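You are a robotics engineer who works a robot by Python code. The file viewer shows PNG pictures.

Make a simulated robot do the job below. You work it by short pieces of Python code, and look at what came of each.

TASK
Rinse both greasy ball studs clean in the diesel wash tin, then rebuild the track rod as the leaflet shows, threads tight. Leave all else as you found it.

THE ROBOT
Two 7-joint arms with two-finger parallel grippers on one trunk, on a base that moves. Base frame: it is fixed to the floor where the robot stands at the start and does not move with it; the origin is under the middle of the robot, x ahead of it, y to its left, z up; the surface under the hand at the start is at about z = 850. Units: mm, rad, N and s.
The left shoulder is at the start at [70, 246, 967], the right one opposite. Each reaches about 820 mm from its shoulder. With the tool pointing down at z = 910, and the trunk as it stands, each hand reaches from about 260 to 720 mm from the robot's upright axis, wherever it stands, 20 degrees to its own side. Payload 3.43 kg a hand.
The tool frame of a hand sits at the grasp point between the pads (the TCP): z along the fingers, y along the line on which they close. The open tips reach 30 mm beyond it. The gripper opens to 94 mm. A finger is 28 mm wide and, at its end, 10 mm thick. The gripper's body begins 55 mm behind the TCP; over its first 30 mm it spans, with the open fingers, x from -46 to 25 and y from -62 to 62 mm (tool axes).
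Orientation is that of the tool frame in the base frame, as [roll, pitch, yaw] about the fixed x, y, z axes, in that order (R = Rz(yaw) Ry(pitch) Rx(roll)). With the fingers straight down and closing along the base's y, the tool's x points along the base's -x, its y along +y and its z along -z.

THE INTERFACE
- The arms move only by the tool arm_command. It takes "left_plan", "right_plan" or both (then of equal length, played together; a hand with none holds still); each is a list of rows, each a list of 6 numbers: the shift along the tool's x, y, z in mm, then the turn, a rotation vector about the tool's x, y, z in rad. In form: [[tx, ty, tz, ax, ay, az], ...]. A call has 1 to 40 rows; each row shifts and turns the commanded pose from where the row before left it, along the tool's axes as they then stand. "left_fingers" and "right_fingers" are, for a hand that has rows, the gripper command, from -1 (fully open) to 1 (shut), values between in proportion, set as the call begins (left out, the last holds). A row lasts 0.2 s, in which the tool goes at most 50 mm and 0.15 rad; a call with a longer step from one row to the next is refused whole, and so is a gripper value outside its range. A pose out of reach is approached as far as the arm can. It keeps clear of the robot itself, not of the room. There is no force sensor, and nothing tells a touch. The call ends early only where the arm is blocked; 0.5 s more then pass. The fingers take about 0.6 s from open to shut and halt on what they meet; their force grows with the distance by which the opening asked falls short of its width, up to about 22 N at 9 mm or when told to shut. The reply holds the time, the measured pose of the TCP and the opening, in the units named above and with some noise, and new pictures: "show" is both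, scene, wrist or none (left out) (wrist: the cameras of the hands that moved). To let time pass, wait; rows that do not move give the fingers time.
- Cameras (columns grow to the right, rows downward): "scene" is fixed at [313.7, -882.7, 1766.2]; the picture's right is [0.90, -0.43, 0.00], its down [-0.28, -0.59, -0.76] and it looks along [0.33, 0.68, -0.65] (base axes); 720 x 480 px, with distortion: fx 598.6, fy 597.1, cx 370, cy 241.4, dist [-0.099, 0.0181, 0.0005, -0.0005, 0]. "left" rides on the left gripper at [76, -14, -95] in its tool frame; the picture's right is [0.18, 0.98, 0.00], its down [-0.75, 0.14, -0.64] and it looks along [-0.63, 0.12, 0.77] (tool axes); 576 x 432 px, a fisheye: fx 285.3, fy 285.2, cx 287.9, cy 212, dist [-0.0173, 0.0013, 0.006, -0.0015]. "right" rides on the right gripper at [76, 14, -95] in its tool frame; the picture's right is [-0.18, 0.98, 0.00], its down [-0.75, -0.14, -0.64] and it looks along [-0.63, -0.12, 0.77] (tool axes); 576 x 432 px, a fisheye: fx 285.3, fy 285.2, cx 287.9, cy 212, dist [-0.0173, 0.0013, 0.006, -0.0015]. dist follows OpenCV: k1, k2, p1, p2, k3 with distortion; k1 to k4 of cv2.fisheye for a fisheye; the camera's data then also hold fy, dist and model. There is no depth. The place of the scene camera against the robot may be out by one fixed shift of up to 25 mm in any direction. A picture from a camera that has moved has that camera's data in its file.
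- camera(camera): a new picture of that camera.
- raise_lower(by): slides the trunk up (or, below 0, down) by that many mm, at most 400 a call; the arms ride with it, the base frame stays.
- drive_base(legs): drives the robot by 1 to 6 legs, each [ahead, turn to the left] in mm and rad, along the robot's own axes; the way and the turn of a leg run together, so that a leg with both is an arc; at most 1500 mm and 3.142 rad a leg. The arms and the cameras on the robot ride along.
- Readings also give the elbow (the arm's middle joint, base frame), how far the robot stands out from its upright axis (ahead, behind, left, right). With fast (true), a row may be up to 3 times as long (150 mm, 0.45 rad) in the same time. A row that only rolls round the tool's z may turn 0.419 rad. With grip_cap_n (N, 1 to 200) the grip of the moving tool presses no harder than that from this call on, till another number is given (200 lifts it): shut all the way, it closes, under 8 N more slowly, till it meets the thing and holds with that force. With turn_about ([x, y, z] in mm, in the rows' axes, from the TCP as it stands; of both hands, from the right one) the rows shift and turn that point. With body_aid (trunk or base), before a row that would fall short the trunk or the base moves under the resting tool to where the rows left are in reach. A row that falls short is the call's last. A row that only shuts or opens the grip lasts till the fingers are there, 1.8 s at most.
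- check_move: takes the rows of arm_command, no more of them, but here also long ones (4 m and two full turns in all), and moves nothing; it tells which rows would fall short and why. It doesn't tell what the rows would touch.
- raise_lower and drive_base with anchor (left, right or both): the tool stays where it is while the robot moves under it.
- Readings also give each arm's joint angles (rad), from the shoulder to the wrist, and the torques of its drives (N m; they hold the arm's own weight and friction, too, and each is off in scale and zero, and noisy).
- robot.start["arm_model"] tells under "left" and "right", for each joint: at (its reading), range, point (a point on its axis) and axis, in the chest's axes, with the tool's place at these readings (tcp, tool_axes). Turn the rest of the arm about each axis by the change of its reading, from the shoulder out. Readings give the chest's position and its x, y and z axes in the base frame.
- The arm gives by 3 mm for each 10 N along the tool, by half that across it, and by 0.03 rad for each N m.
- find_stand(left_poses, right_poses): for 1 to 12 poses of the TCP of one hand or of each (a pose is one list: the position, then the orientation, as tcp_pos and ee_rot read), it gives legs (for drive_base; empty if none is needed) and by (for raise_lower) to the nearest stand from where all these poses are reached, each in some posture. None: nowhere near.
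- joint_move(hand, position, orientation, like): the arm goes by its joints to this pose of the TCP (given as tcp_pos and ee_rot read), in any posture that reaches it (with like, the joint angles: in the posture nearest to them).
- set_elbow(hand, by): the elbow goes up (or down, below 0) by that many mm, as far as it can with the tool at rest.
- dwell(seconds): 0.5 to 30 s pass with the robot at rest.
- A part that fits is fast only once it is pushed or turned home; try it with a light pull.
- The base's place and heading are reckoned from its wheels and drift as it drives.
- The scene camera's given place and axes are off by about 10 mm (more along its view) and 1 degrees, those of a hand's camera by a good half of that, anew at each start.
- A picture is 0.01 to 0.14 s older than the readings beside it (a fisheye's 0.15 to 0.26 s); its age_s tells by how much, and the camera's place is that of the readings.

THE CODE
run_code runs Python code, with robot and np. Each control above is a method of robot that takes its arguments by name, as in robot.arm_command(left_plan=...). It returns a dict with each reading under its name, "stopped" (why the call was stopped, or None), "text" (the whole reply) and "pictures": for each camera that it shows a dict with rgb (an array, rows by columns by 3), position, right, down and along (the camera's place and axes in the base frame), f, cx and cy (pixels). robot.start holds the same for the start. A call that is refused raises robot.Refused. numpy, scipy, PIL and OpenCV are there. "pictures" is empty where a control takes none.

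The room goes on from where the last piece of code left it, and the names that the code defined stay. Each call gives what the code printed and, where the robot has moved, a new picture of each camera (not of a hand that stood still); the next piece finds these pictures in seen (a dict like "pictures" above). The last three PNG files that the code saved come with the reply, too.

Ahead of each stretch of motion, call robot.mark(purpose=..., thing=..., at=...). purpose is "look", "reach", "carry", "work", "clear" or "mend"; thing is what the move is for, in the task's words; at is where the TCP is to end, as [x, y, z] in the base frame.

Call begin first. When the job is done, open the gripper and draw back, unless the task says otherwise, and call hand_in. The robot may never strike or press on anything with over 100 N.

Request:
begin()

```text
The code runs in /workdir/runs/start0.
t: 0.0
left_tcp_pos: [601.7, 28.7, 1020.5]
left_ee_rot: [-3.142, 0.0, -3.141]
left_opening: 93.8
left_joint angles: [2.189, -0.271, 0.476, 0.37, 0.572, -2.267, 1.253]
left_joint torques: [16.65, 4.35, 1.23, -7.87, 0.02, 0.08, -0.03]
left_elbow: [310.8, 158.2, 1106.1]
right_tcp_pos: [458.4, -383.8, 1036.7]
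right_ee_rot: [-3.141, -0.001, 3.141]
right_opening: 93.8
right_joint angles: [2.96, -0.021, -0.403, 1.559, 0.613, -1.71, 0.115]
right_joint torques: [14.4, -1.34, -0.79, -8.35, 0.04, -0.12, 0.0]
right_elbow: [149.7, -252.4, 1247.3]
trunk travel left (down, up): [-547.0, 293.0]
robot x, y, heading: [3.7, 0.2, -0.001]
stands out: [658.0, 272.0, 313.0, 444.0]
chest position: [0.5, 0.6, 966.3]
chest axes: [[1.0, 0.0, -0.0002], [0.0, 1.0, 0.0001], [0.0002, -0.0001, 1.0]]
at 0 s; pictures: scene, right, left
```

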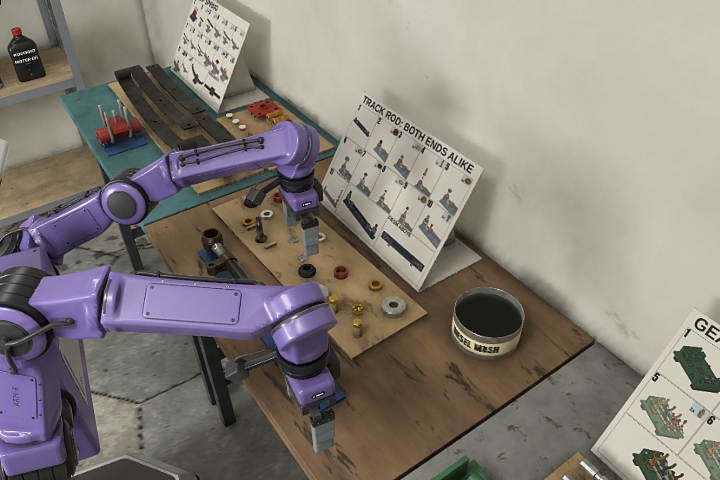

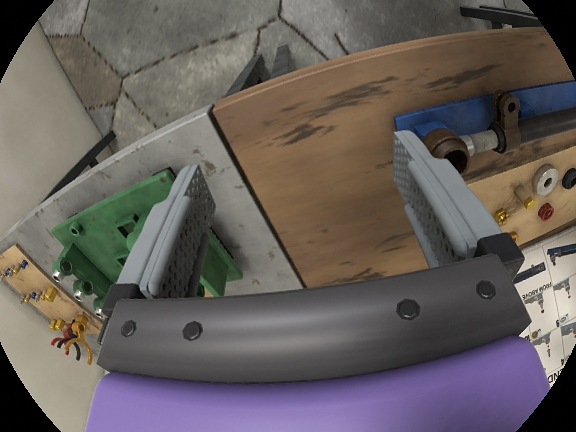

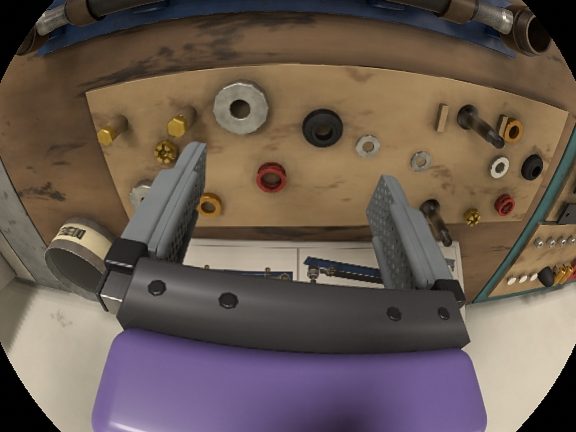

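```python
import numpy as np, cv2
from PIL import Image
print(robot.start.keys())
for k,v in robot.start['pictures'].items():
    print(k,{a:(b if a!='rgb' else b.shape) for a,b in v.items()})
print(robot.start['arm_model'])
def save(img,name,box=None,s=3):
    a=img
    if box: a=a[box[1]:box[3],box[0]:box[2]]
    a=cv2.resize(a,None,fx=s,fy=s,interpolation=cv2.INTER_CUBIC)
    Image.fromarray(a).save(name)
P=robot.start['pictures']
save(P['scene']['rgb'],'a.png',(310,85,495,300),6)
save(P['scene']['rgb'],'b.png',(180,170,440,420),4)
save(P['left']['rgb'],'c.png',(0,0,576,320),2.5)
```

```text
dict_keys(['stopped', 'text', 't', 'left_tcp_pos', 'left_ee_rot', 'left_opening', 'left_joint angles', 'left_joint torques', 'left_elbow', 'right_tcp_pos', 'right_ee_rot', 'right_opening', 'right_joint angles', 'right_joint torques', 'right_elbow', 'trunk travel left (down, up)', 'robot x, y, heading', 'stands out', 'chest position', 'chest axes', 'pictures', 'arm_model'])
scene {'position': array([ 313.7, -882.7, 1766.2]), 'right': array([ 0.9008, -0.4342,  0.    ]), 'down': array([-0.2835, -0.5881, -0.7575]), 'along': array([ 0.3289,  0.6824, -0.6529]), 'f': 598.6, 'cx': 370.0, 'cy': 241.4, 'fy': 597.1, 'dist': array([-0.099 ,  0.0181,  0.0005, -0.0005,  0.    ]), 'model': 'radial', 'age_s': 0.038, 'rgb': (480, 720, 3)}
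right {'position': array([ 382. , -366.8, 1131.8]), 'right': array([1.836e-01, 9.830e-01, 7.000e-04]), 'down': array([ 0.7538, -0.1412,  0.6418]), 'along': array([ 0.631 , -0.1173, -0.7669]), 'f': 285.3, 'cx': 287.9, 'cy': 212.0, 'fy': 285.2, 'dist': array([-0.0173,  0.0013,  0.006 , -0.0015]), 'model': 'fisheye', 'age_s': 0.173, 'rgb': (432, 576, 3)}
left {'position': array([ 527. ,   14.1, 1114.7]), 'right': array([-1.84e-01,  9.83e-01,  5.00e-04]), 'down': array([0.7526, 0.1405, 0.6433]), 'along': array([ 0.6323,  0.1187, -0.7657]), 'f': 285.3, 'cx': 287.9, 'cy': 212.0, 'fy': 285.2, 'dist': array([-0.0173,  0.0013,  0.006 , -0.0015]), 'model': 'fisheye', 'age_s': 0.192, 'rgb': (432, 576, 3)}
{'left': {'at': [2.18794, -0.27035, 0.477, 0.37071, 0.57317, -2.26771, 1.25332], 'range': [[-1.15192, 2.96706], [-0.40143, 2.56563], [-2.56563, 2.56563], [0.03491, 2.51327], [-2.86234, 2.86234], [-2.86234, 2.86234], [-3.00197, 3.00197]], 'point': [[69.9, 177.2, 0.1], [69.9, 246.4, 0.0], [138.1, 223.2, 48.5], [309.7, 156.0, 138.0], [401.1, 121.5, 190.8], [601.8, 28.5, 243.5], [601.9, 28.5, 188.5]], 'axis': [[0.0, -1.0, 0.0001], [-0.5788, 0.0001, 0.8155], [-0.7858, 0.267, -0.5578], [0.4592, 0.8561, -0.2372], [-0.8825, 0.4092, -0.2318], [-0.8231, -0.2699, 0.4996], [-0.0007, 0.0001, 1.0]], 'slides': [False, False, False, False, False, False, False], 'tcp': [602.0, 28.4, 53.5], 'tool_axes': [[-1.0, 0.0004, -0.0007], [0.0004, 1.0, -0.0001], [0.0007, -0.0001, -1.0]]}, 'right': {'at': [2.96008, -0.02042, -0.40265, 1.5584, 0.61209, -1.70972, 0.11502], 'range': [[-1.15192, 2.96706], [-0.40143, 2.56563], [-2.56563, 2.56563], [0.03491, 2.51327], [-2.86234, 2.86234], [-2.86234, 2.86234], [-3.00197, 3.00197]], 'point': [[69.9, -177.0, 0.1], [69.9, -246.2, 0.1], [85.5, -244.4, 85.5], [149.0, -251.9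, 280.2], [251.2, -293.0, 293.8], [457.9, -382.0, 260.6], [457.9, -382.0, 205.6]], 'axis': [[0.0, -1.0, 0.0001], [0.9836, 0.0, -0.1804], [0.1803, 0.0205, 0.9834], [0.382, 0.9199, -0.0892], [0.9086, -0.3914, -0.1459], [0.0996, -0.8603, -0.5], [0.0003, -0.0002, -1.0]], 'slides': [False, False, False, False, False, False, False], 'tcp': [457.9, -382.1, 70.6], 'tool_axes': [[-1.0, -0.0001, -0.0003], [-0.0001, 1.0, -0.0002], [0.0003, -0.0002, -1.0]]}}
at 0 s; pictures: a.png, b.png, c.png
```

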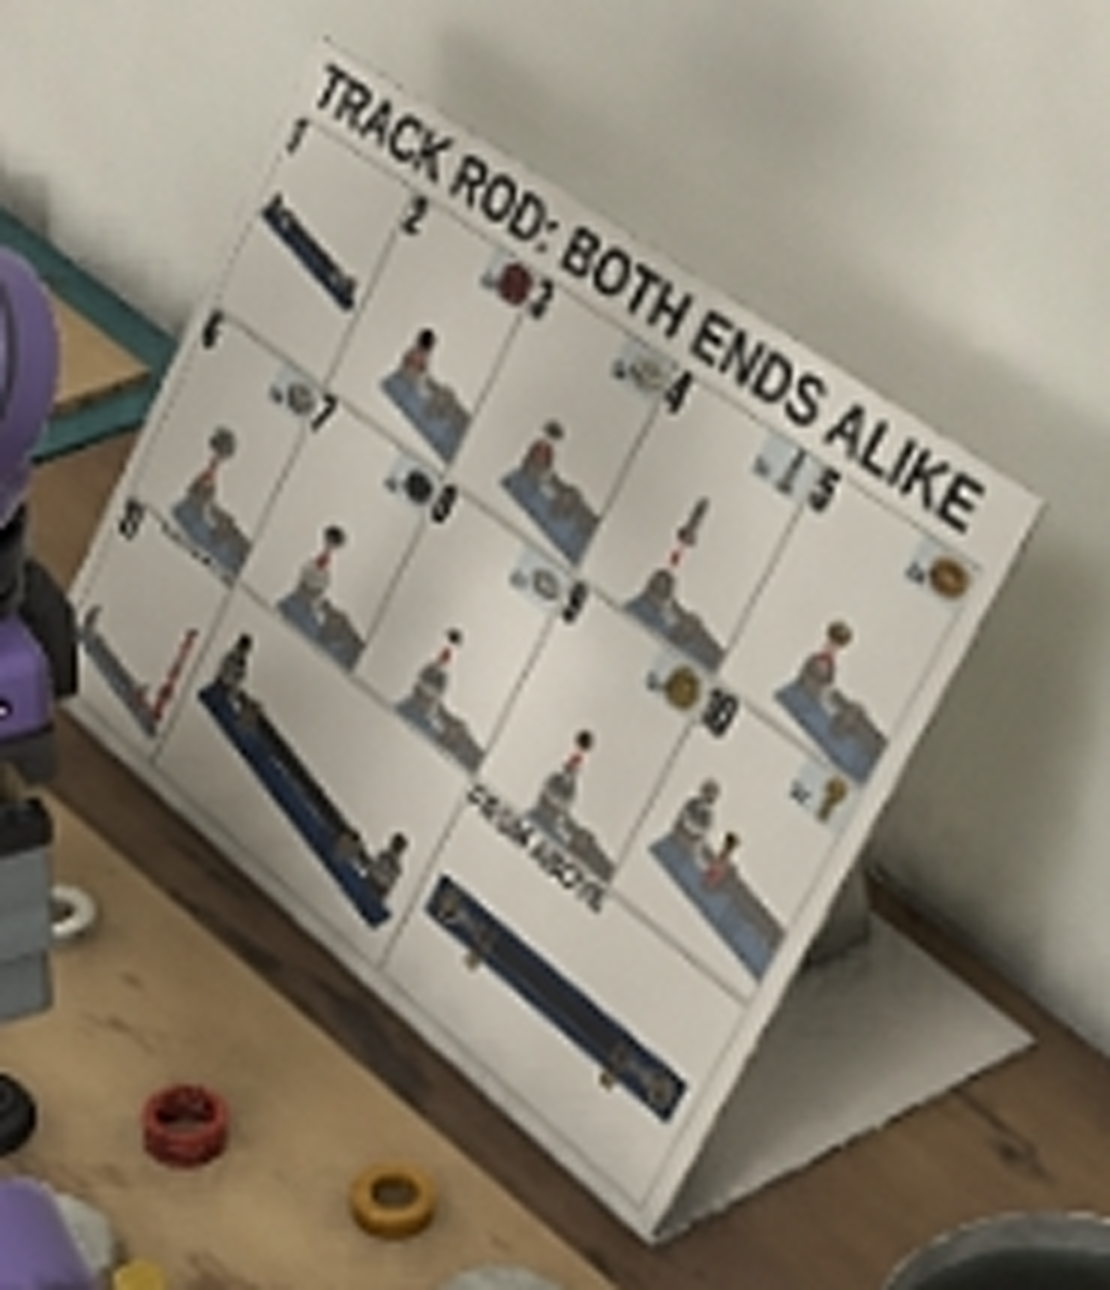

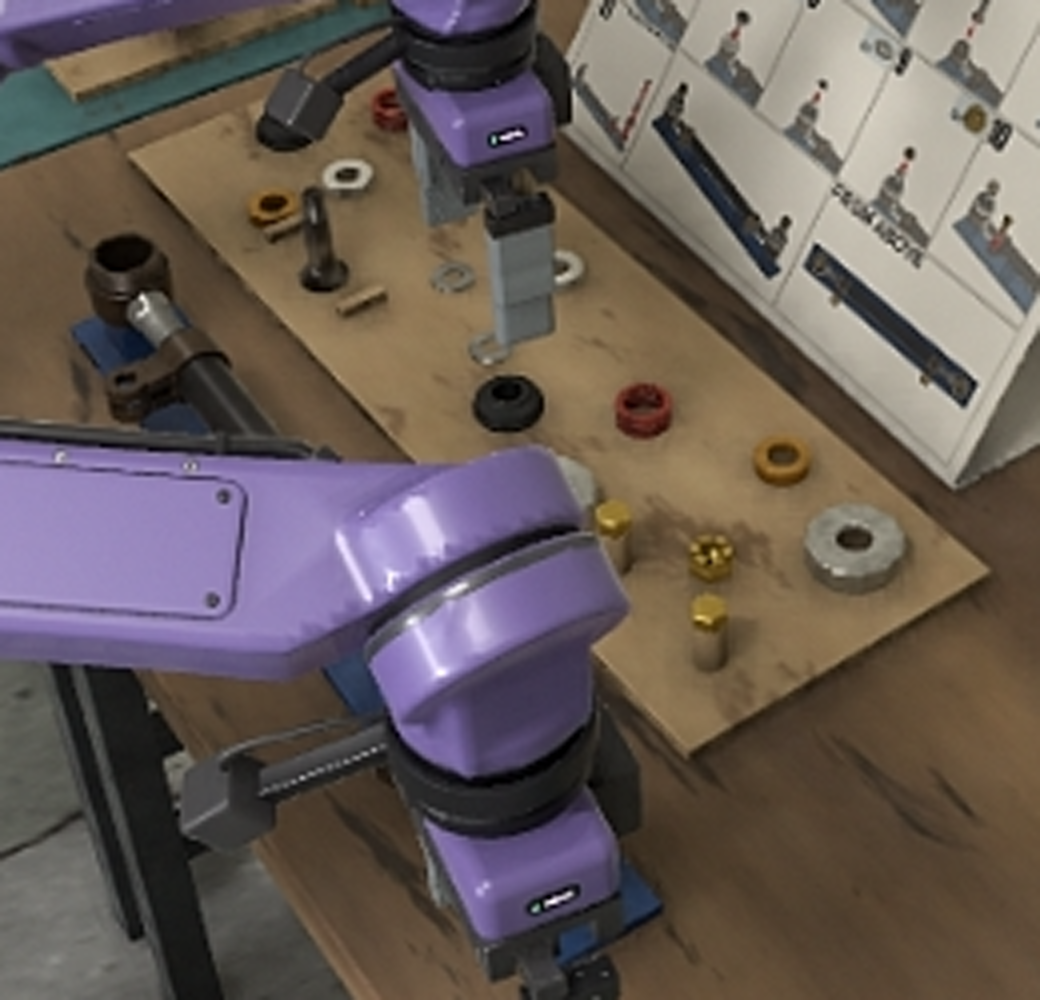

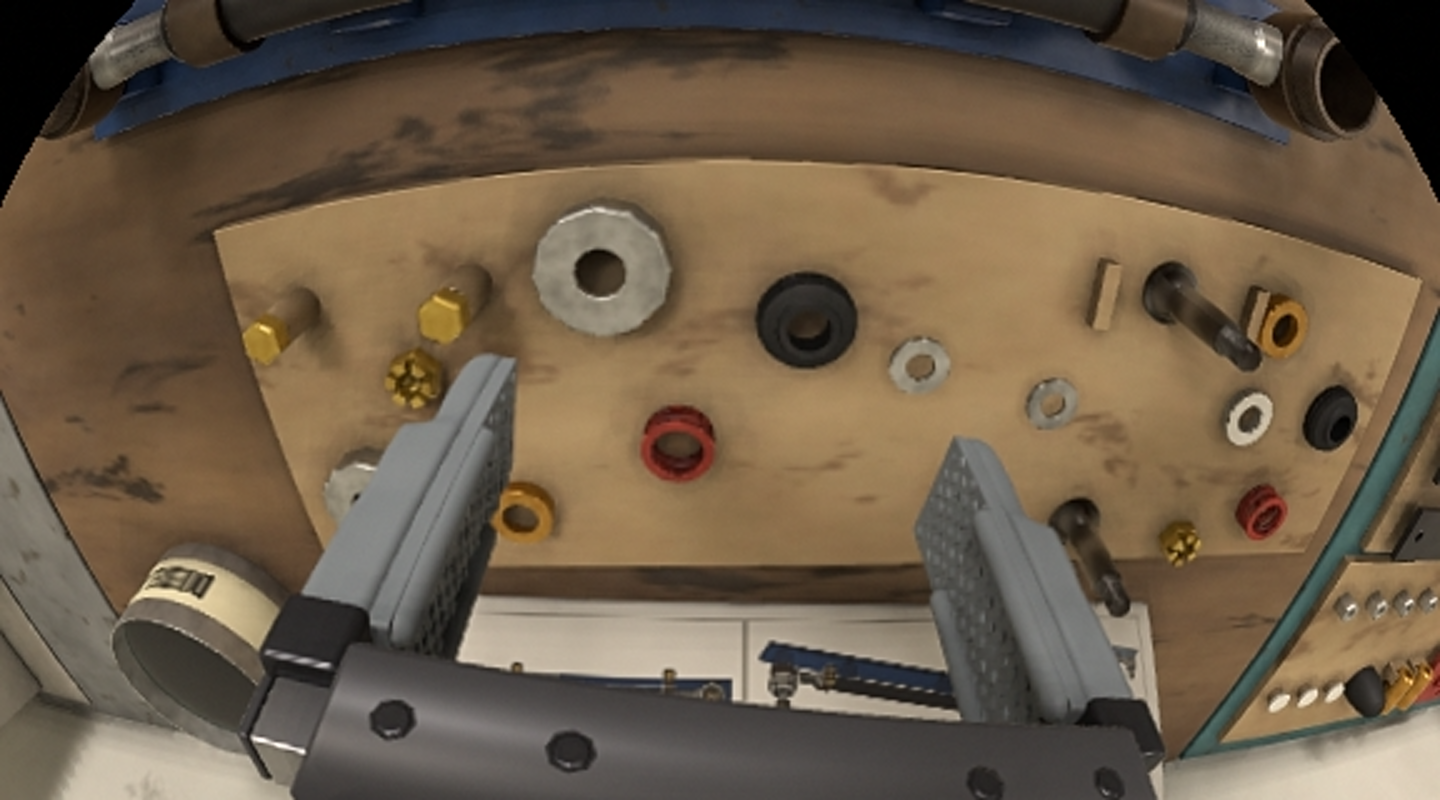

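```python
from scipy.spatial.transform import Rotation as Rot
def ray(p,uv):
    uv=np.array(uv,float).reshape(-1,1,2)
    K=np.array([[p['f'],0,p['cx']],[0,p['fy'],p['cy']],[0,0,1]])
    if p['model']=='fisheye':
        x=(uv[:,0,0]-p['cx'])/p['f']; y=(uv[:,0,1]-p['cy'])/p['fy']
        td=np.hypot(x,y); t=td.copy(); k=p['dist']
        for i in range(20):
            t=t-(t*(1+k[0]*t**2+k[1]*t**4+k[2]*t**6+k[3]*t**8)-td)/(1+3*k[0]*t**2+5*k[1]*t**4+7*k[2]*t**6+9*k[3]*t**8)
        s=np.sin(t)/np.maximum(td,1e-9)
        d=np.stack([x*s,y*s,np.cos(t)],1)
    else:
        n=cv2.undistortPoints(uv,K,np.array(p['dist']))[:,0]
        d=np.c_[n,np.ones(len(n))]
    M=np.array([p['right'],p['down'],p['along']])
    d=d@M
    d/=np.linalg.norm(d,axis=1)[:,None]
    return d if len(d)>1 else d[0]
def onz(p,uv,z):
    d=ray(p,uv); o=np.array(p['position'])
    if d.ndim==1: return o+d*(z-o[2])/d[2]
    return o+d*((z-o[2])/d[:,2])[:,None]
def proj(p,X):
    X=np.array(X,float); one=X.ndim==1; X=X.reshape(-1,3)
    M=np.array([p['right'],p['down'],p['along']])
    c=(X-p['position'])@np.linalg.inv(M)
    k=p['dist']
    if p['model']=='fisheye':
        r=np.hypot(c[:,0],c[:,1]); t=np.arctan2(r,c[:,2])
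        td=t*(1+k[0]*t**2+k[1]*t**4+k[2]*t**6+k[3]*t**8)
        s=td/np.maximum(r,1e-9)
        uv=np.c_[p['cx']+p['f']*c[:,0]*s,p['cy']+p['fy']*c[:,1]*s]
    else:
        x=c[:,0]/c[:,2]; y=c[:,1]/c[:,2]; r2=x*x+y*y
        f=1+k[0]*r2+k[1]*r2**2+k[4]*r2**3
        xd=x*f+2*k[2]*x*y+k[3]*(r2+2*x*x); yd=y*f+k[2]*(r2+2*y*y)+2*k[3]*x*y
        uv=np.c_[p['cx']+p['f']*xd,p['cy']+p['fy']*yd]
    return uv[0] if one else uv
def tri(obs):
    A=np.zeros((3,3)); b=np.zeros(3)
    for p,uv in obs:
        d=ray(p,uv); Q=np.eye(3)-np.outer(d,d); A+=Q; b+=Q@p['position']
    X=np.linalg.solve(A,b)
    return X,[np.round(proj(p,X)-np.array(uv),1) for p,uv in obs]
np.set_printoptions(precision=1,suppress=True,linewidth=160)
S=P['scene'];L=P['left'];R_=P['right']
def sb(u,v): return (180+(u+.5)/4-.5,170+(v+.5)/4-.5)
def lc(u,v): return ((u+.5)/2.5-.5,(v+.5)/2.5-.5)
pairs={'boot':((508,395),(808,320)),'red':((643,403),(678,447)),'orange':((781,456),(522,514)),'nut':((711,550),(412,380)),'bolt':((709,607),(262,342)),'bolt2':((613,514),(440,318)),'wash':((451,276),(1052,403)),'white':((347,174),(1249,418)),'orange2':((274,204),(1284,327)),'studtip':((313,190),(1248,358)),'corner':((690,752),(215,232)),'corner2':((130,156),(1421,280)),'sock':((128,252),(1348,88))}
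for k,(a,b) in pairs.items():
    print(k,*tri([(S,sb(*a)),(L,lc(*b))]),onz(L,lc(*b),858))
for n,uv in dict(bl=(318,203),br=(419,292),tin=(487,340),tab1=(594,341),tab2=(143,227)).items(): print(n,onz(S,uv,850))
```

```text
boot [623.2  69.8 838.8] [array([ 4., -3.]), array([  1.1, -10.7])] [627.8  67.6 858. ]
red [686.3  24.3 850. ] [array([ 3.6, -4.5]), array([ -1. , -11.9])] [696.1  27.3 858. ]
orange [737.7 -44.4 848.5] [array([ 3.3, -4.9]), array([ -1.5, -10.8])] [746.  -40.4 858. ]
nut [672.9 -95.3 848.4] [array([ 3.9, -3.7]), array([ -0.1, -10.3])] [680.2 -91.8 858. ]
bolt [ 645.5 -154.1  875.7] [array([ 4.3, -3.7]), array([  0.1, -10.8])] [ 668.  -168.7  858. ]
bolt2 [629.2 -72.2 873. ] [array([ 4.5, -3.6]), array([  0.5, -12.5])] [649.4 -78.1 858. ]
wash [634.5 192.9 833.9] [array([ 4.1, -4.4]), array([ -0.2, -12.2])] [639.4 184.6 858. ]
white [608.4 316.  836.4] [array([ 3.6, -4.7]), array([ -0.9, -11.2])] [615.8 304.7 858. ]
orange2 [593.2 537.  640.9] [array([0.8, 0.3]), array([ 0.9, -0.3])] [563.8 296.2 858. ]
studtip [595.2 367.3 778.3] [array([ 3.6, -0.6]), array([ 3.2, -4.8])] [586.4 282.4 858. ]
corner [ 611.8 -204.6  834.4] [array([ 4.7, -2.9]), array([ 0.7, -9.1])] [ 615.1 -188.4  858. ]
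corner2 [489.4 488.8 772.8] [array([-0.4, -4.7]), array([-5.1, -5.2])] [499.8 387.4 858. ]
sock [444.8 269.7 856.2] [array([-1.3, -1.9]), array([-4.5, -0.8])] [442.3 275.4 858. ]
bl [721.4 266.9 850. ]
br [ 797.5 -120.1  850. ]
tin [ 853.7 -295.4  850. ]
tab1 [1045.1 -393.3  850. ]
tab2 [298.5 364.9 850. ]
at 0 s; pictures: none, as the robot has not moved
```

```python
import time
rs=[robot.camera(camera='scene') for i in range(10)]
print(rs[0]['text'])
np.set_printoptions(precision=3)
for k in ['left_tcp_pos','left_ee_rot','right_tcp_pos','right_ee_rot','left_joint angles','left_joint torques','left_opening']:
    if k in rs[0]:
        a=np.array([r[k] for r in rs]); print(k,a.mean(0),a.std(0))
Sav=np.mean([r['pictures']['scene']['rgb'] for r in rs],0).astype(np.uint8)
src=np.float32([[363.5,91],[484,168],[418.5,292],[316,199]])
H=cv2.getPerspectiveTransform(src,np.float32([[0,0],[1400,0],[1400,1000],[0,1000]]))
Image.fromarray(cv2.warpPerspective(Sav,H,(1400,1000),flags=cv2.INTER_LANCZOS4)).save('a.png')
save(R_['rgb'],'b.png',(370,60,576,260),6)
```

```text
taken
at 0 s; pictures: a.png, b.png
```

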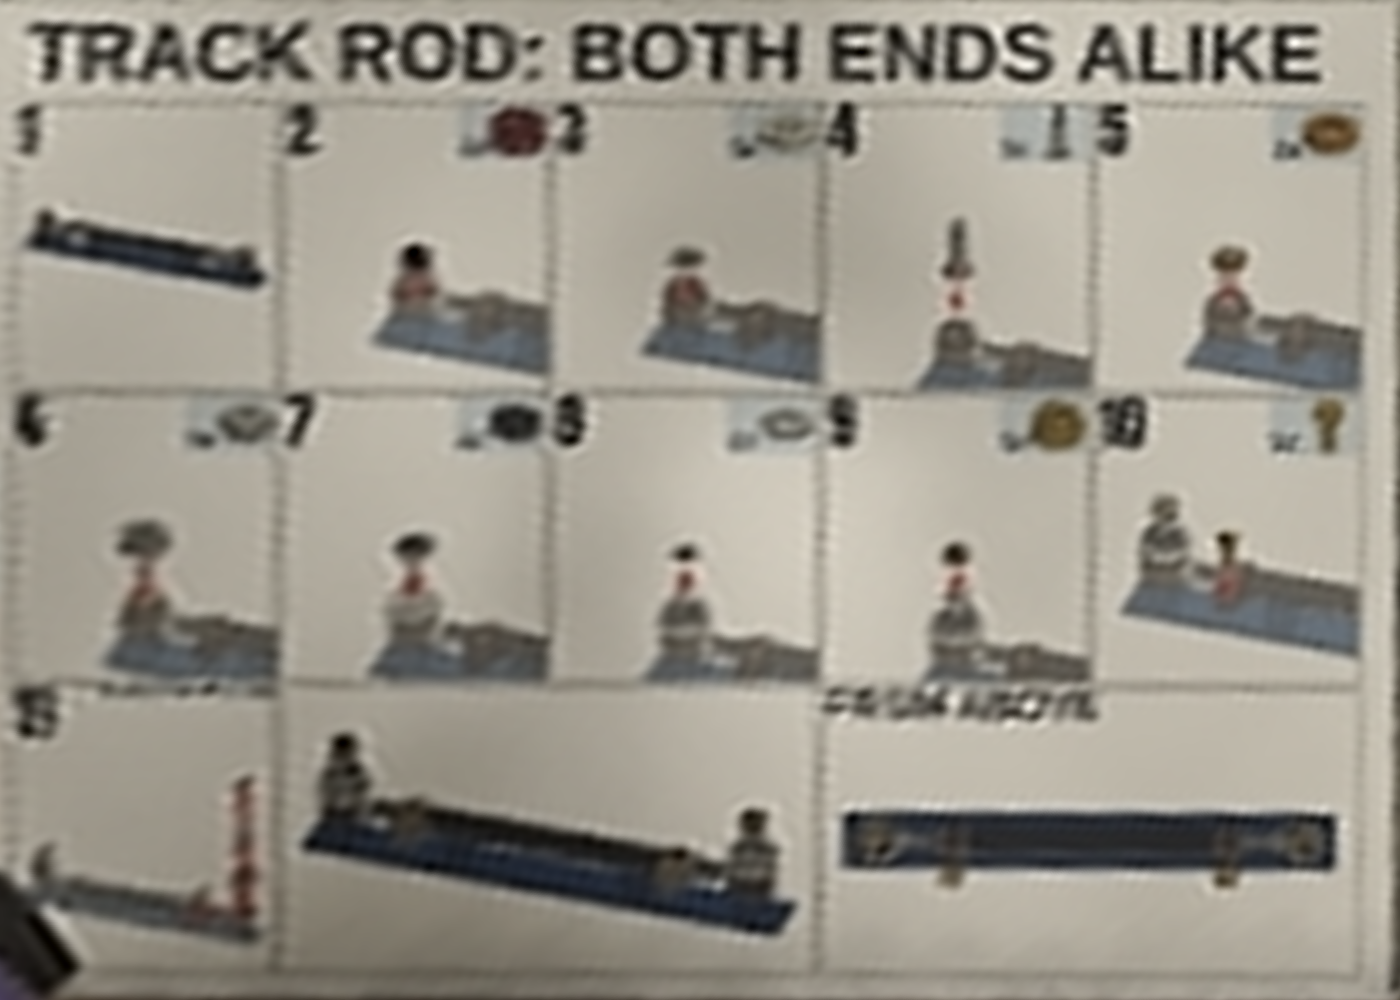

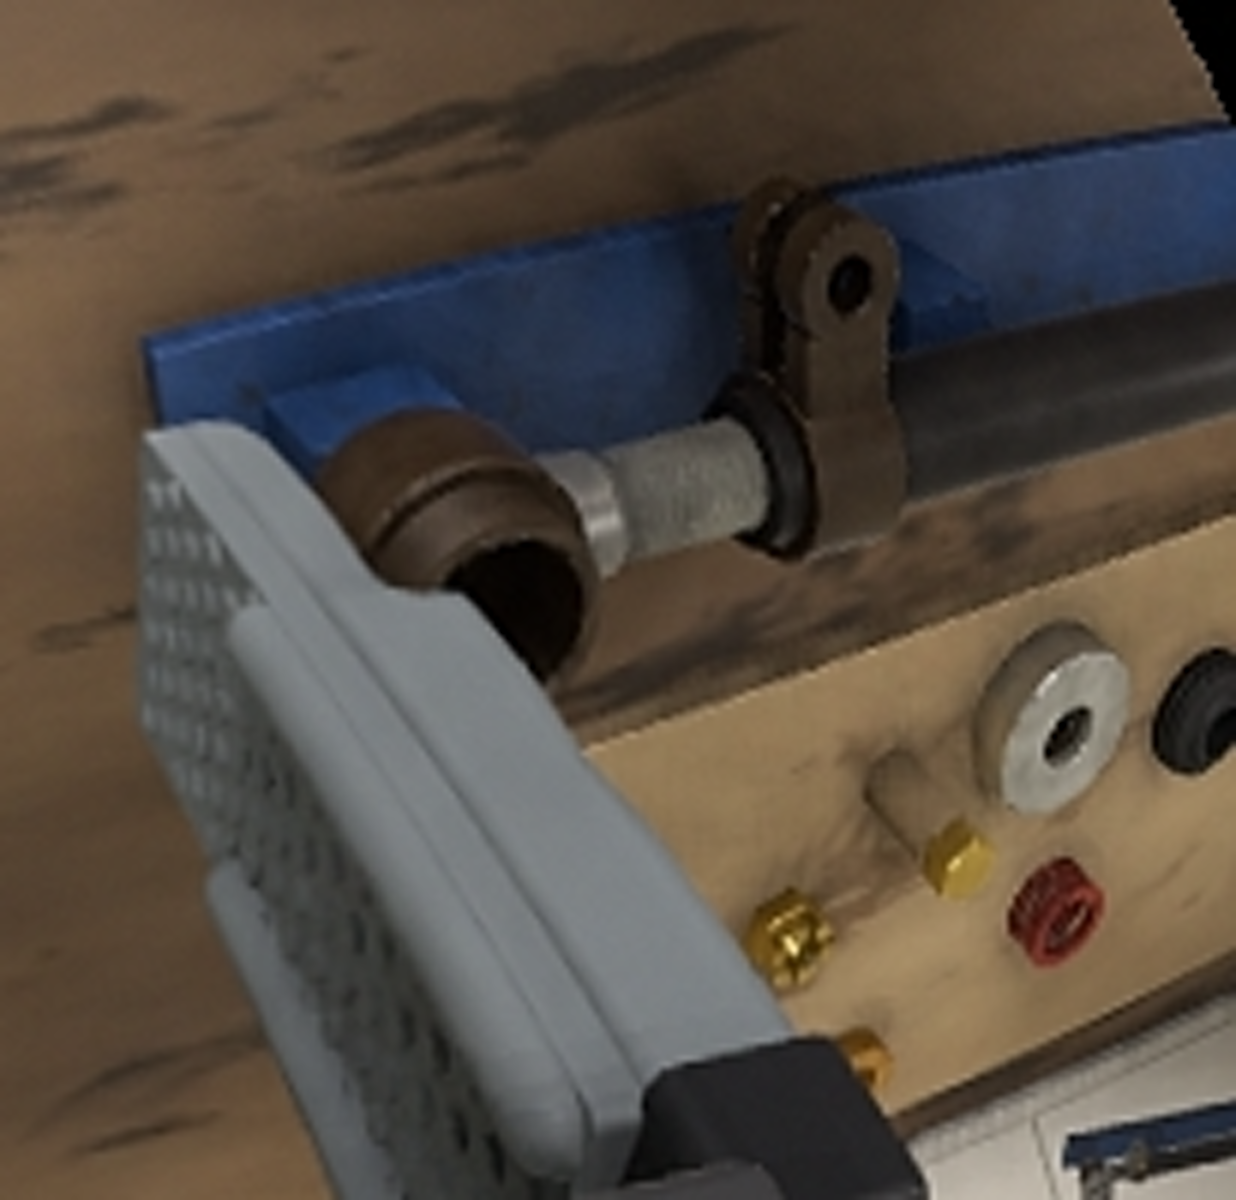

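```python
np.set_printoptions(precision=1)
im=cv2.resize(Sav[220:480,0:340],None,fx=4,fy=4,interpolation=cv2.INTER_CUBIC)
im=(255*(im/255.)**0.75).astype(np.uint8)
def dl(im,p,pts,off,s,col):
    uv=(proj(p,pts)-off+.5)*s-.5
    cv2.polylines(im,[uv.astype(np.int32)],False,col,1,cv2.LINE_AA)
t=np.linspace(0,2*np.pi,60)
for z,r,c in [(0,272,(255,0,0)),(250,272,(255,128,0)),(850,100,(0,255,0)),(850,150,(0,255,255))]:
    dl(im,S,np.c_[r*np.cos(t),r*np.sin(t),t*0+z],np.array([0,220]),4,c)
Image.fromarray(im).save('a.png')
im=(255*(R_['rgb']/255.)**0.7).astype(np.uint8)
save(im,'b.png',(100,0,576,200),3)
print('table corner R',onz(R_,(213,104),850),'edge',onz(R_,(380,50),850),onz(R_,(540,29),850))
print('socket R',onz(R_,(455,160),910),'leg',onz(S,(228,426),0))
for uv in [(143,227),(200,315),(290,445)]: print(onz(S,uv,850))
```

```text
table corner R [ 455.9 -459.4  850. ] edge [ 427.8 -283.8  850. ] [390.5 -63.9 850. ]
socket R [ 528.7 -224.5  910. ] leg [359.8 312.2   0. ]
[298.5 364.9 850. ]
[357.3  17.1 850. ]
[ 423.  -343.6  850. ]
at 0 s; pictures: a.png, b.png
```

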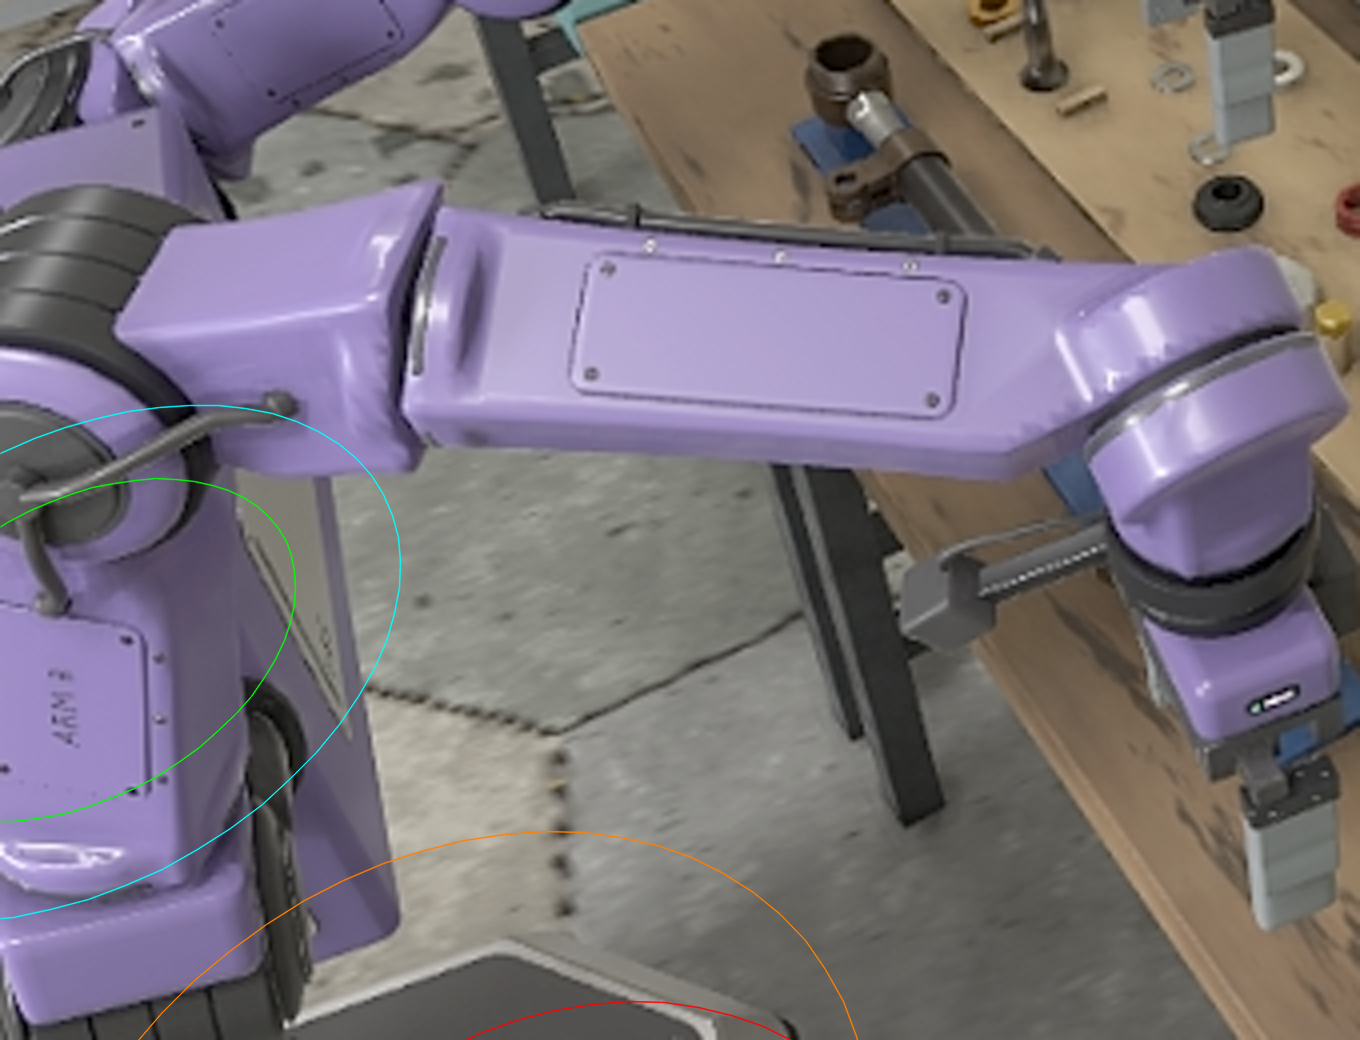

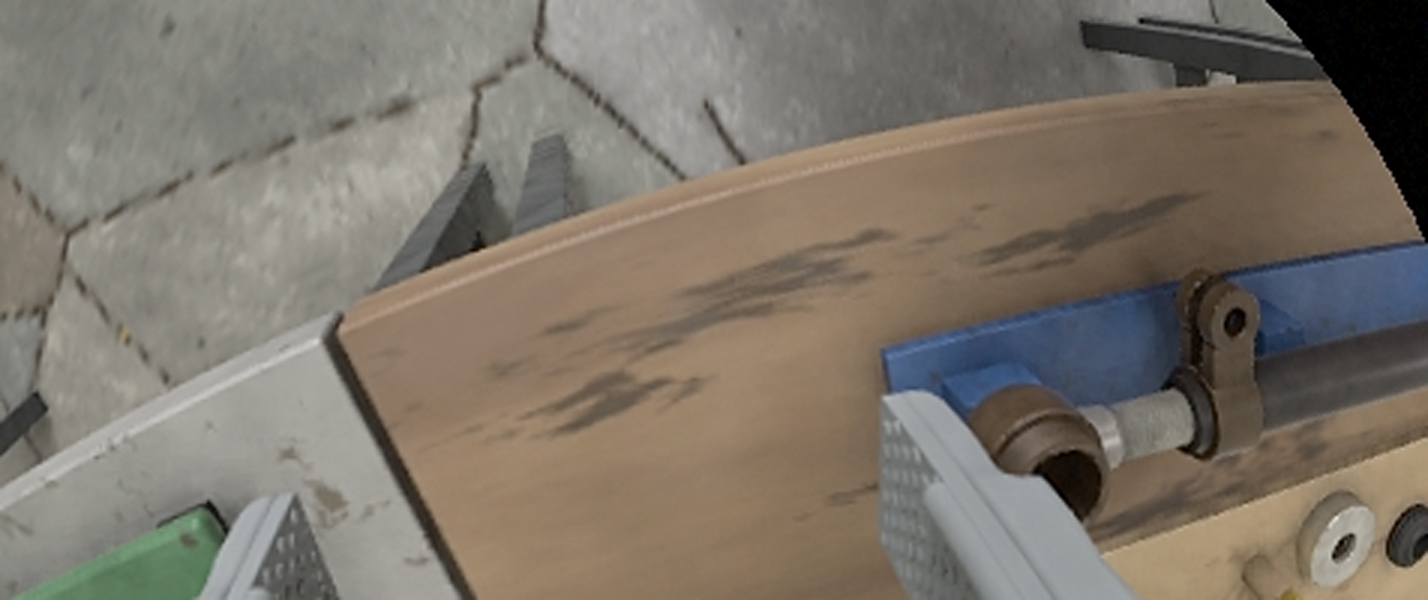

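```python
from scipy.optimize import least_squares
from scipy.spatial.transform import Slerp
b0=onz(S,(316,199),850); b1=onz(S,(418.5,292),850)
def f(x):
    d=np.array([np.cos(.194)*np.sin(x[1]),np.sin(.194)*np.sin(x[1]),np.cos(x[1])])*x[0]
    return np.r_[proj(S,b0+d)-(363.5,91),proj(S,b1+d)-(484,168)]
r=least_squares(f,[280,.3]); print(b0,b1,r.x[0],np.degrees(r.x[1]),r.fun)
print(onz(L,(459,241),850),onz(L,(298,241),850),onz(L,(200,239),850))
def Rdown(yaw=0,pitch=0):
    # yaw: heading of the camera's forward look; pitch: fingers lean forward
    return Rot.from_euler('z',yaw).as_matrix()@Rot.from_euler('y',-pitch).as_matrix()@np.diag([-1.,1,-1])
def pose_of(r,h): return np.array(r[h+'_tcp_pos'],float),Rot.from_euler('xyz',r[h+'_ee_rot']).as_matrix()
cmd={h:pose_of(robot.start,h) for h in ['left','right']}
last=robot.start
def rows_for(start,wps,v=35,w=0.12):
    p,R=start; rows=[]
    for wp in wps:
        q,Q=np.array(wp[0],float),wp[1]
        vv=wp[2] if len(wp)>2 else v
        rv=Rot.from_matrix(R.T@Q).as_rotvec()
        ww=w
        if np.hypot(rv[0],rv[1])<1e-4 and np.linalg.norm(q-p)<1e-3: ww=0.4
        n=max(1,int(np.ceil(max(np.linalg.norm(q-p)/vv,np.linalg.norm(rv)/ww)-1e-6)))
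        dp=(q-p)/n; dR=Rot.from_rotvec(rv/n).as_matrix()
        for i in range(n):
            rows.append([float(x) for x in np.r_[R.T@dp,rv/n]]); p=p+dp; R=R@dR
    return rows,(p,R)
LOG=[]
def go(h,wps,fingers=None,v=35,w=0.12,show='wrist',hold=0,quiet=False,**kw):
    global last
    rows,end=rows_for(cmd[h],wps,v,w)
    rows+= [[0.]*6]*hold
    if not rows: rows=[[0.]*6]
    while rows:
        a={h+'_plan':rows[:40],'show':show if len(rows)<=40 else 'none'}; rows=rows[40:]
        if fingers is not None: a[h+'_fingers']=float(fingers)
        r=robot.arm_command(**a,**kw); last=r
        if r['stopped']: break
    cmd[h]=end
    p,R=pose_of(r,h)
    if r['stopped']:
        print('STOPPED',r['stopped']); cmd[h]=(p,R)
    if not quiet: print(h,'t',r['t'],'pos',p,'err',p-end[0],'roterr(mrad)',1000*Rot.from_matrix(R@end[1].T).as_rotvec(),'open',r[h+'_opening'],'j7',r[h+'_joint angles'][6])
    LOG.append((h,end,r))
    return r
def chk(h,wps):
    rows,end=rows_for(cmd[h],wps,1e5,1.5)
    return robot.check_move(**{h+'_plan':rows})['text']
CAM={'left':np.array([76,-14,-95.]),'right':np.array([76,14,-95.])}
u=np.array([np.cos(.194),np.sin(.194),0]); vv_=np.array([-np.sin(.194),np.cos(.194),0]); Z=np.array([0,0,1.])
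lean=r.x[1]; up=u*np.sin(lean)+Z*np.cos(lean); nrm=-u*np.cos(lean)+Z*np.sin(lean)
ctr=(b0+b1)/2+up*120
c1=ctr+nrm*200+vv_*70-up*10
R1=Rdown(.194,np.radians(42)); p1=c1-R1@CAM['left']
c2=ctr+nrm*190+vv_*0+up*25
R2=Rdown(.194,np.radians(62)); p2=c2-R2@CAM['left']
for p,R in [(p1,R1),(p2,R2)]:
    print(p,'tip clearance',(p+R[:,2]*30-ctr)@nrm,'body',(p+R@np.array([-46,0,-55])-ctr)@nrm)
print(chk('left',[(p1,R1),(p2,R2)]))
```

```text
[723.1 284.9 850. ] [ 796.5 -119.7  850. ] 298.67380083438127 30.799007168028766 [-0.1  0.   0.1  0. ]
[754.6 327.  850. ] [792.7  77.6 850. ] [815.2 -54.4 850. ]
[ 748.1  165.9 1027.1] tip clearance 58.11577541681652 body 125.71066888874456
[ 787.2  102.3 1094.3] tip clearance 68.860394175282 body 156.00528105247358
every row is in reach
at 0 s; pictures: scene
```

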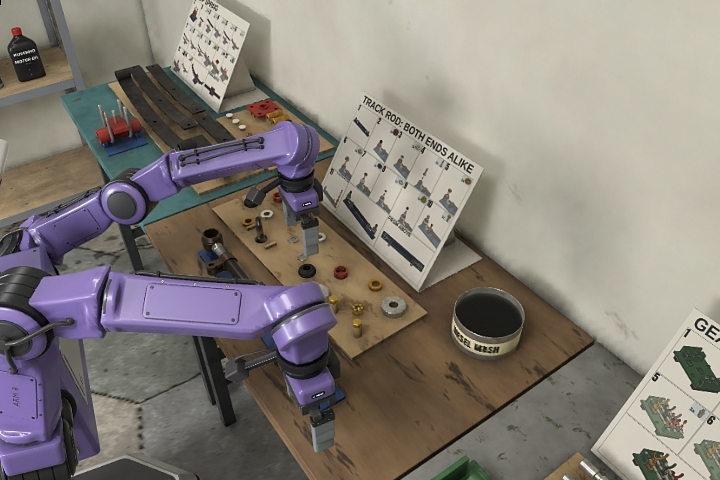

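```python
c1=ctr+nrm*185+vv_*80-up*0
R1=Rdown(.194-.1,np.radians(38)); p1=c1-R1@CAM['left']
print(p1,(p1+R1[:,2]*30-ctr)@nrm)
robot.mark(purpose='look',thing='leaflet',at=[float(x) for x in p1])
r=go('left',[(p1,R1)],show='none')
def snap(c,n=4):
    ps=[robot.camera(camera=c)['pictures'][c] for i in range(n)]
    p=dict(ps[-1]); p['rgb']=np.mean([q['rgb'] for q in ps],0).round().astype(np.uint8)
    p['all']=[{k:q[k] for k in ['position','right','down','along']} for q in ps]
    for k in ['position','right','down','along']: p[k]=np.mean([q[k] for q in ps],0)
    return p
def rect(p,o,ex,ey,W,H,s):
    gx,gy=np.meshgrid(np.arange(int(W*s))/s,np.arange(int(H*s))/s)
    X=o+gx[...,None]*ex+gy[...,None]*ey
    uv=proj(p,X.reshape(-1,3)).reshape(gx.shape+(2,)).astype(np.float32)
    return cv2.remap(p['rgb'],uv[...,0],uv[...,1],cv2.INTER_CUBIC)
V={}
V['l1']=snap('left',6)
for q in V['l1']['all']: print(q['position'],q['along']*1000)
Image.fromarray(rect(V['l1'],b0+u*25+up*300+vv_*50,-vv_,-up,480,330,3.2)).save('a.png')
```

```text
[ 765.3  167.4 1019.7] 40.362304735803136
left t 2.0 pos [ 766.5  166.8 1018.5] err [ 1.2 -0.6 -1.2] roterr(mrad) [-2.4  4.  -2. ] open 93.8 j7 0.642
[ 651.2  142.5 1047.3] [ 953.3  205.6 -221.1]
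[ 651.2  142.5 1047.3] [ 953.3  205.6 -221.1]
[ 651.2  142.5 1047.3] [ 953.3  205.6 -221.1]
[ 651.2  142.5 1047.3] [ 953.3  205.6 -221.1]
[ 651.2  142.5 1047.3] [ 953.3  205.6 -221.1]
[ 651.2  142.5 1047.3] [ 953.3  205.6 -221.1]
at 2 s; pictures: scene, left, a.png
```

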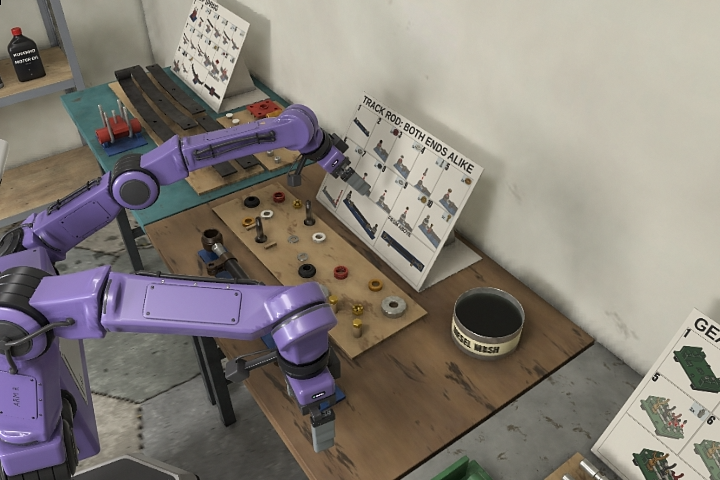

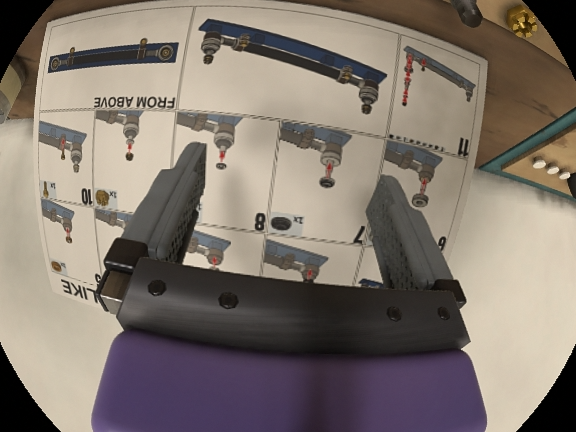

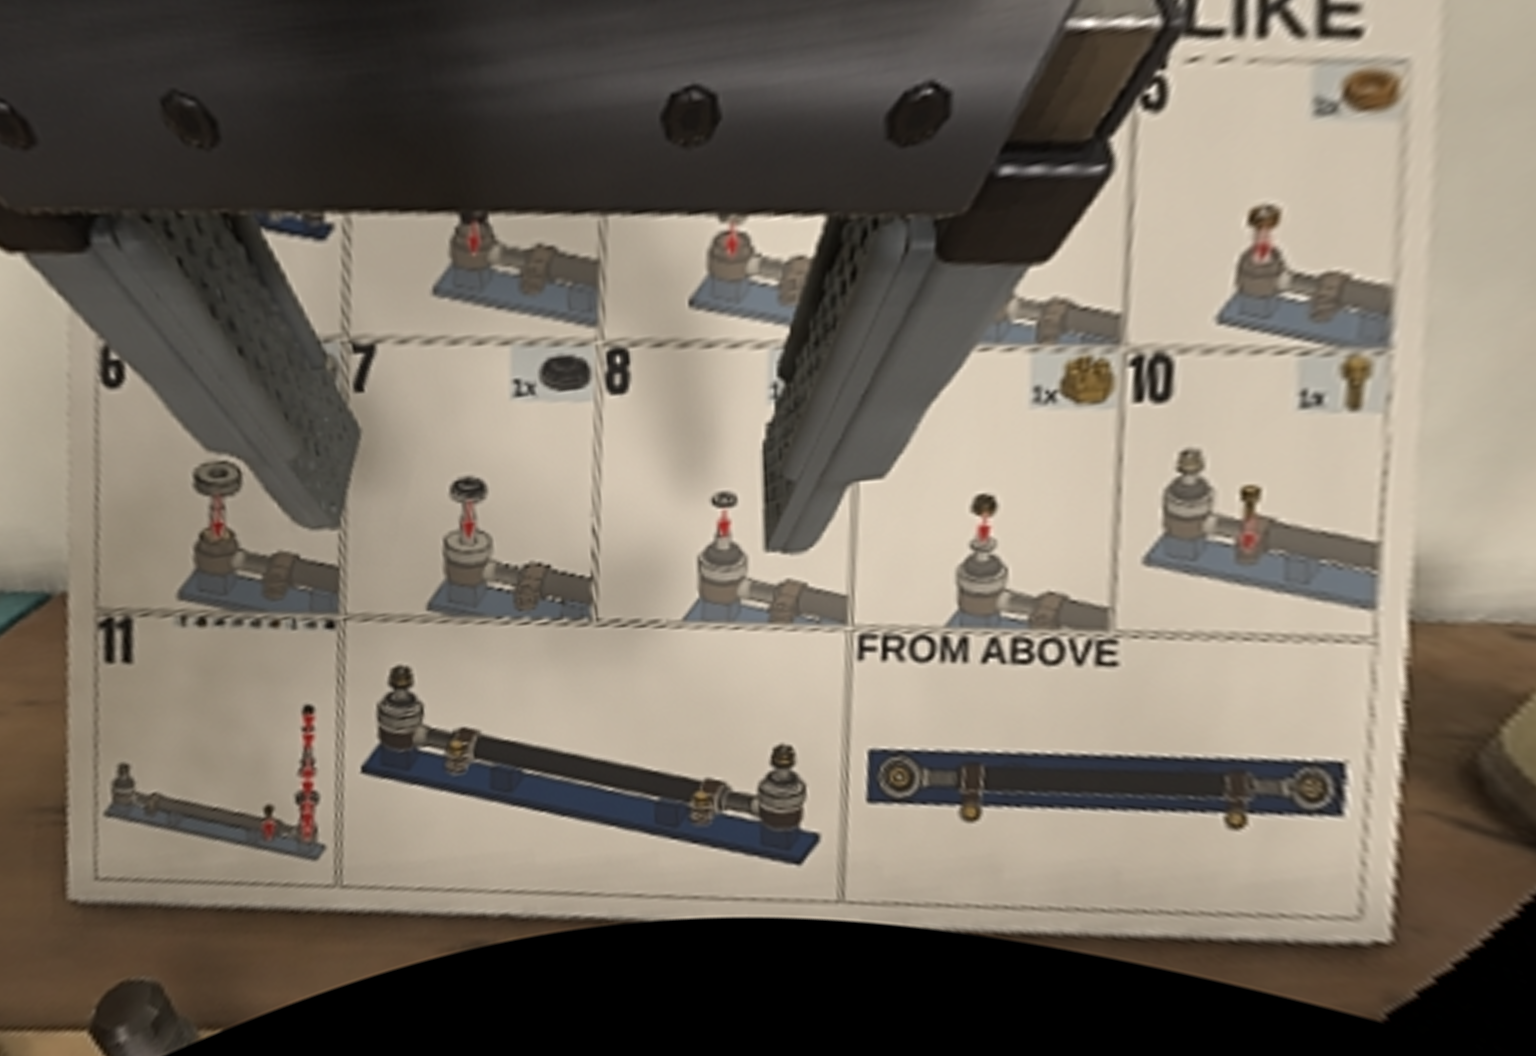

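```python
c2=ctr+nrm*180+vv_*35+up*55
R2=Rdown(.194-.1,np.radians(58)); p2=c2-R2@CAM['left']
print(p2,(p2+R2[:,2]*30-ctr)@nrm)
print(chk('left',[(p2,R2)]))
robot.mark(purpose='look',thing='leaflet',at=[float(x) for x in p2])
r=go('left',[(p2,R2)],show='none')
V['l2']=snap('left',6)
Image.fromarray(rect(V['l2'],b0+u*25+up*300+vv_*50,-vv_,-up,480,230,3.2)).save('a.png')
Image.fromarray(rect(V['l2'],b0+u*25+up*280-vv_*50,-vv_,-up,260,100,6)).save('b.png')
```

```text
[ 808.3  129.7 1106.6] 52.86169222247773
left hand would fall short: row 1 (row 1: the arm is stretched; short by 59.0 mm and 0.192 rad; the last pose is in reach with the trunk moved by 50.0 mm; with body_aid the robot looks for a place from which the rows are in reach)
left t 3.0 pos [ 787.5  147.1 1065.9] err [-20.8  17.4 -40.7] roterr(mrad) [-15.3 152.5  -1.7] open 93.8 j7 0.656
at 3 s; pictures: scene, left, a.png, b.png
```

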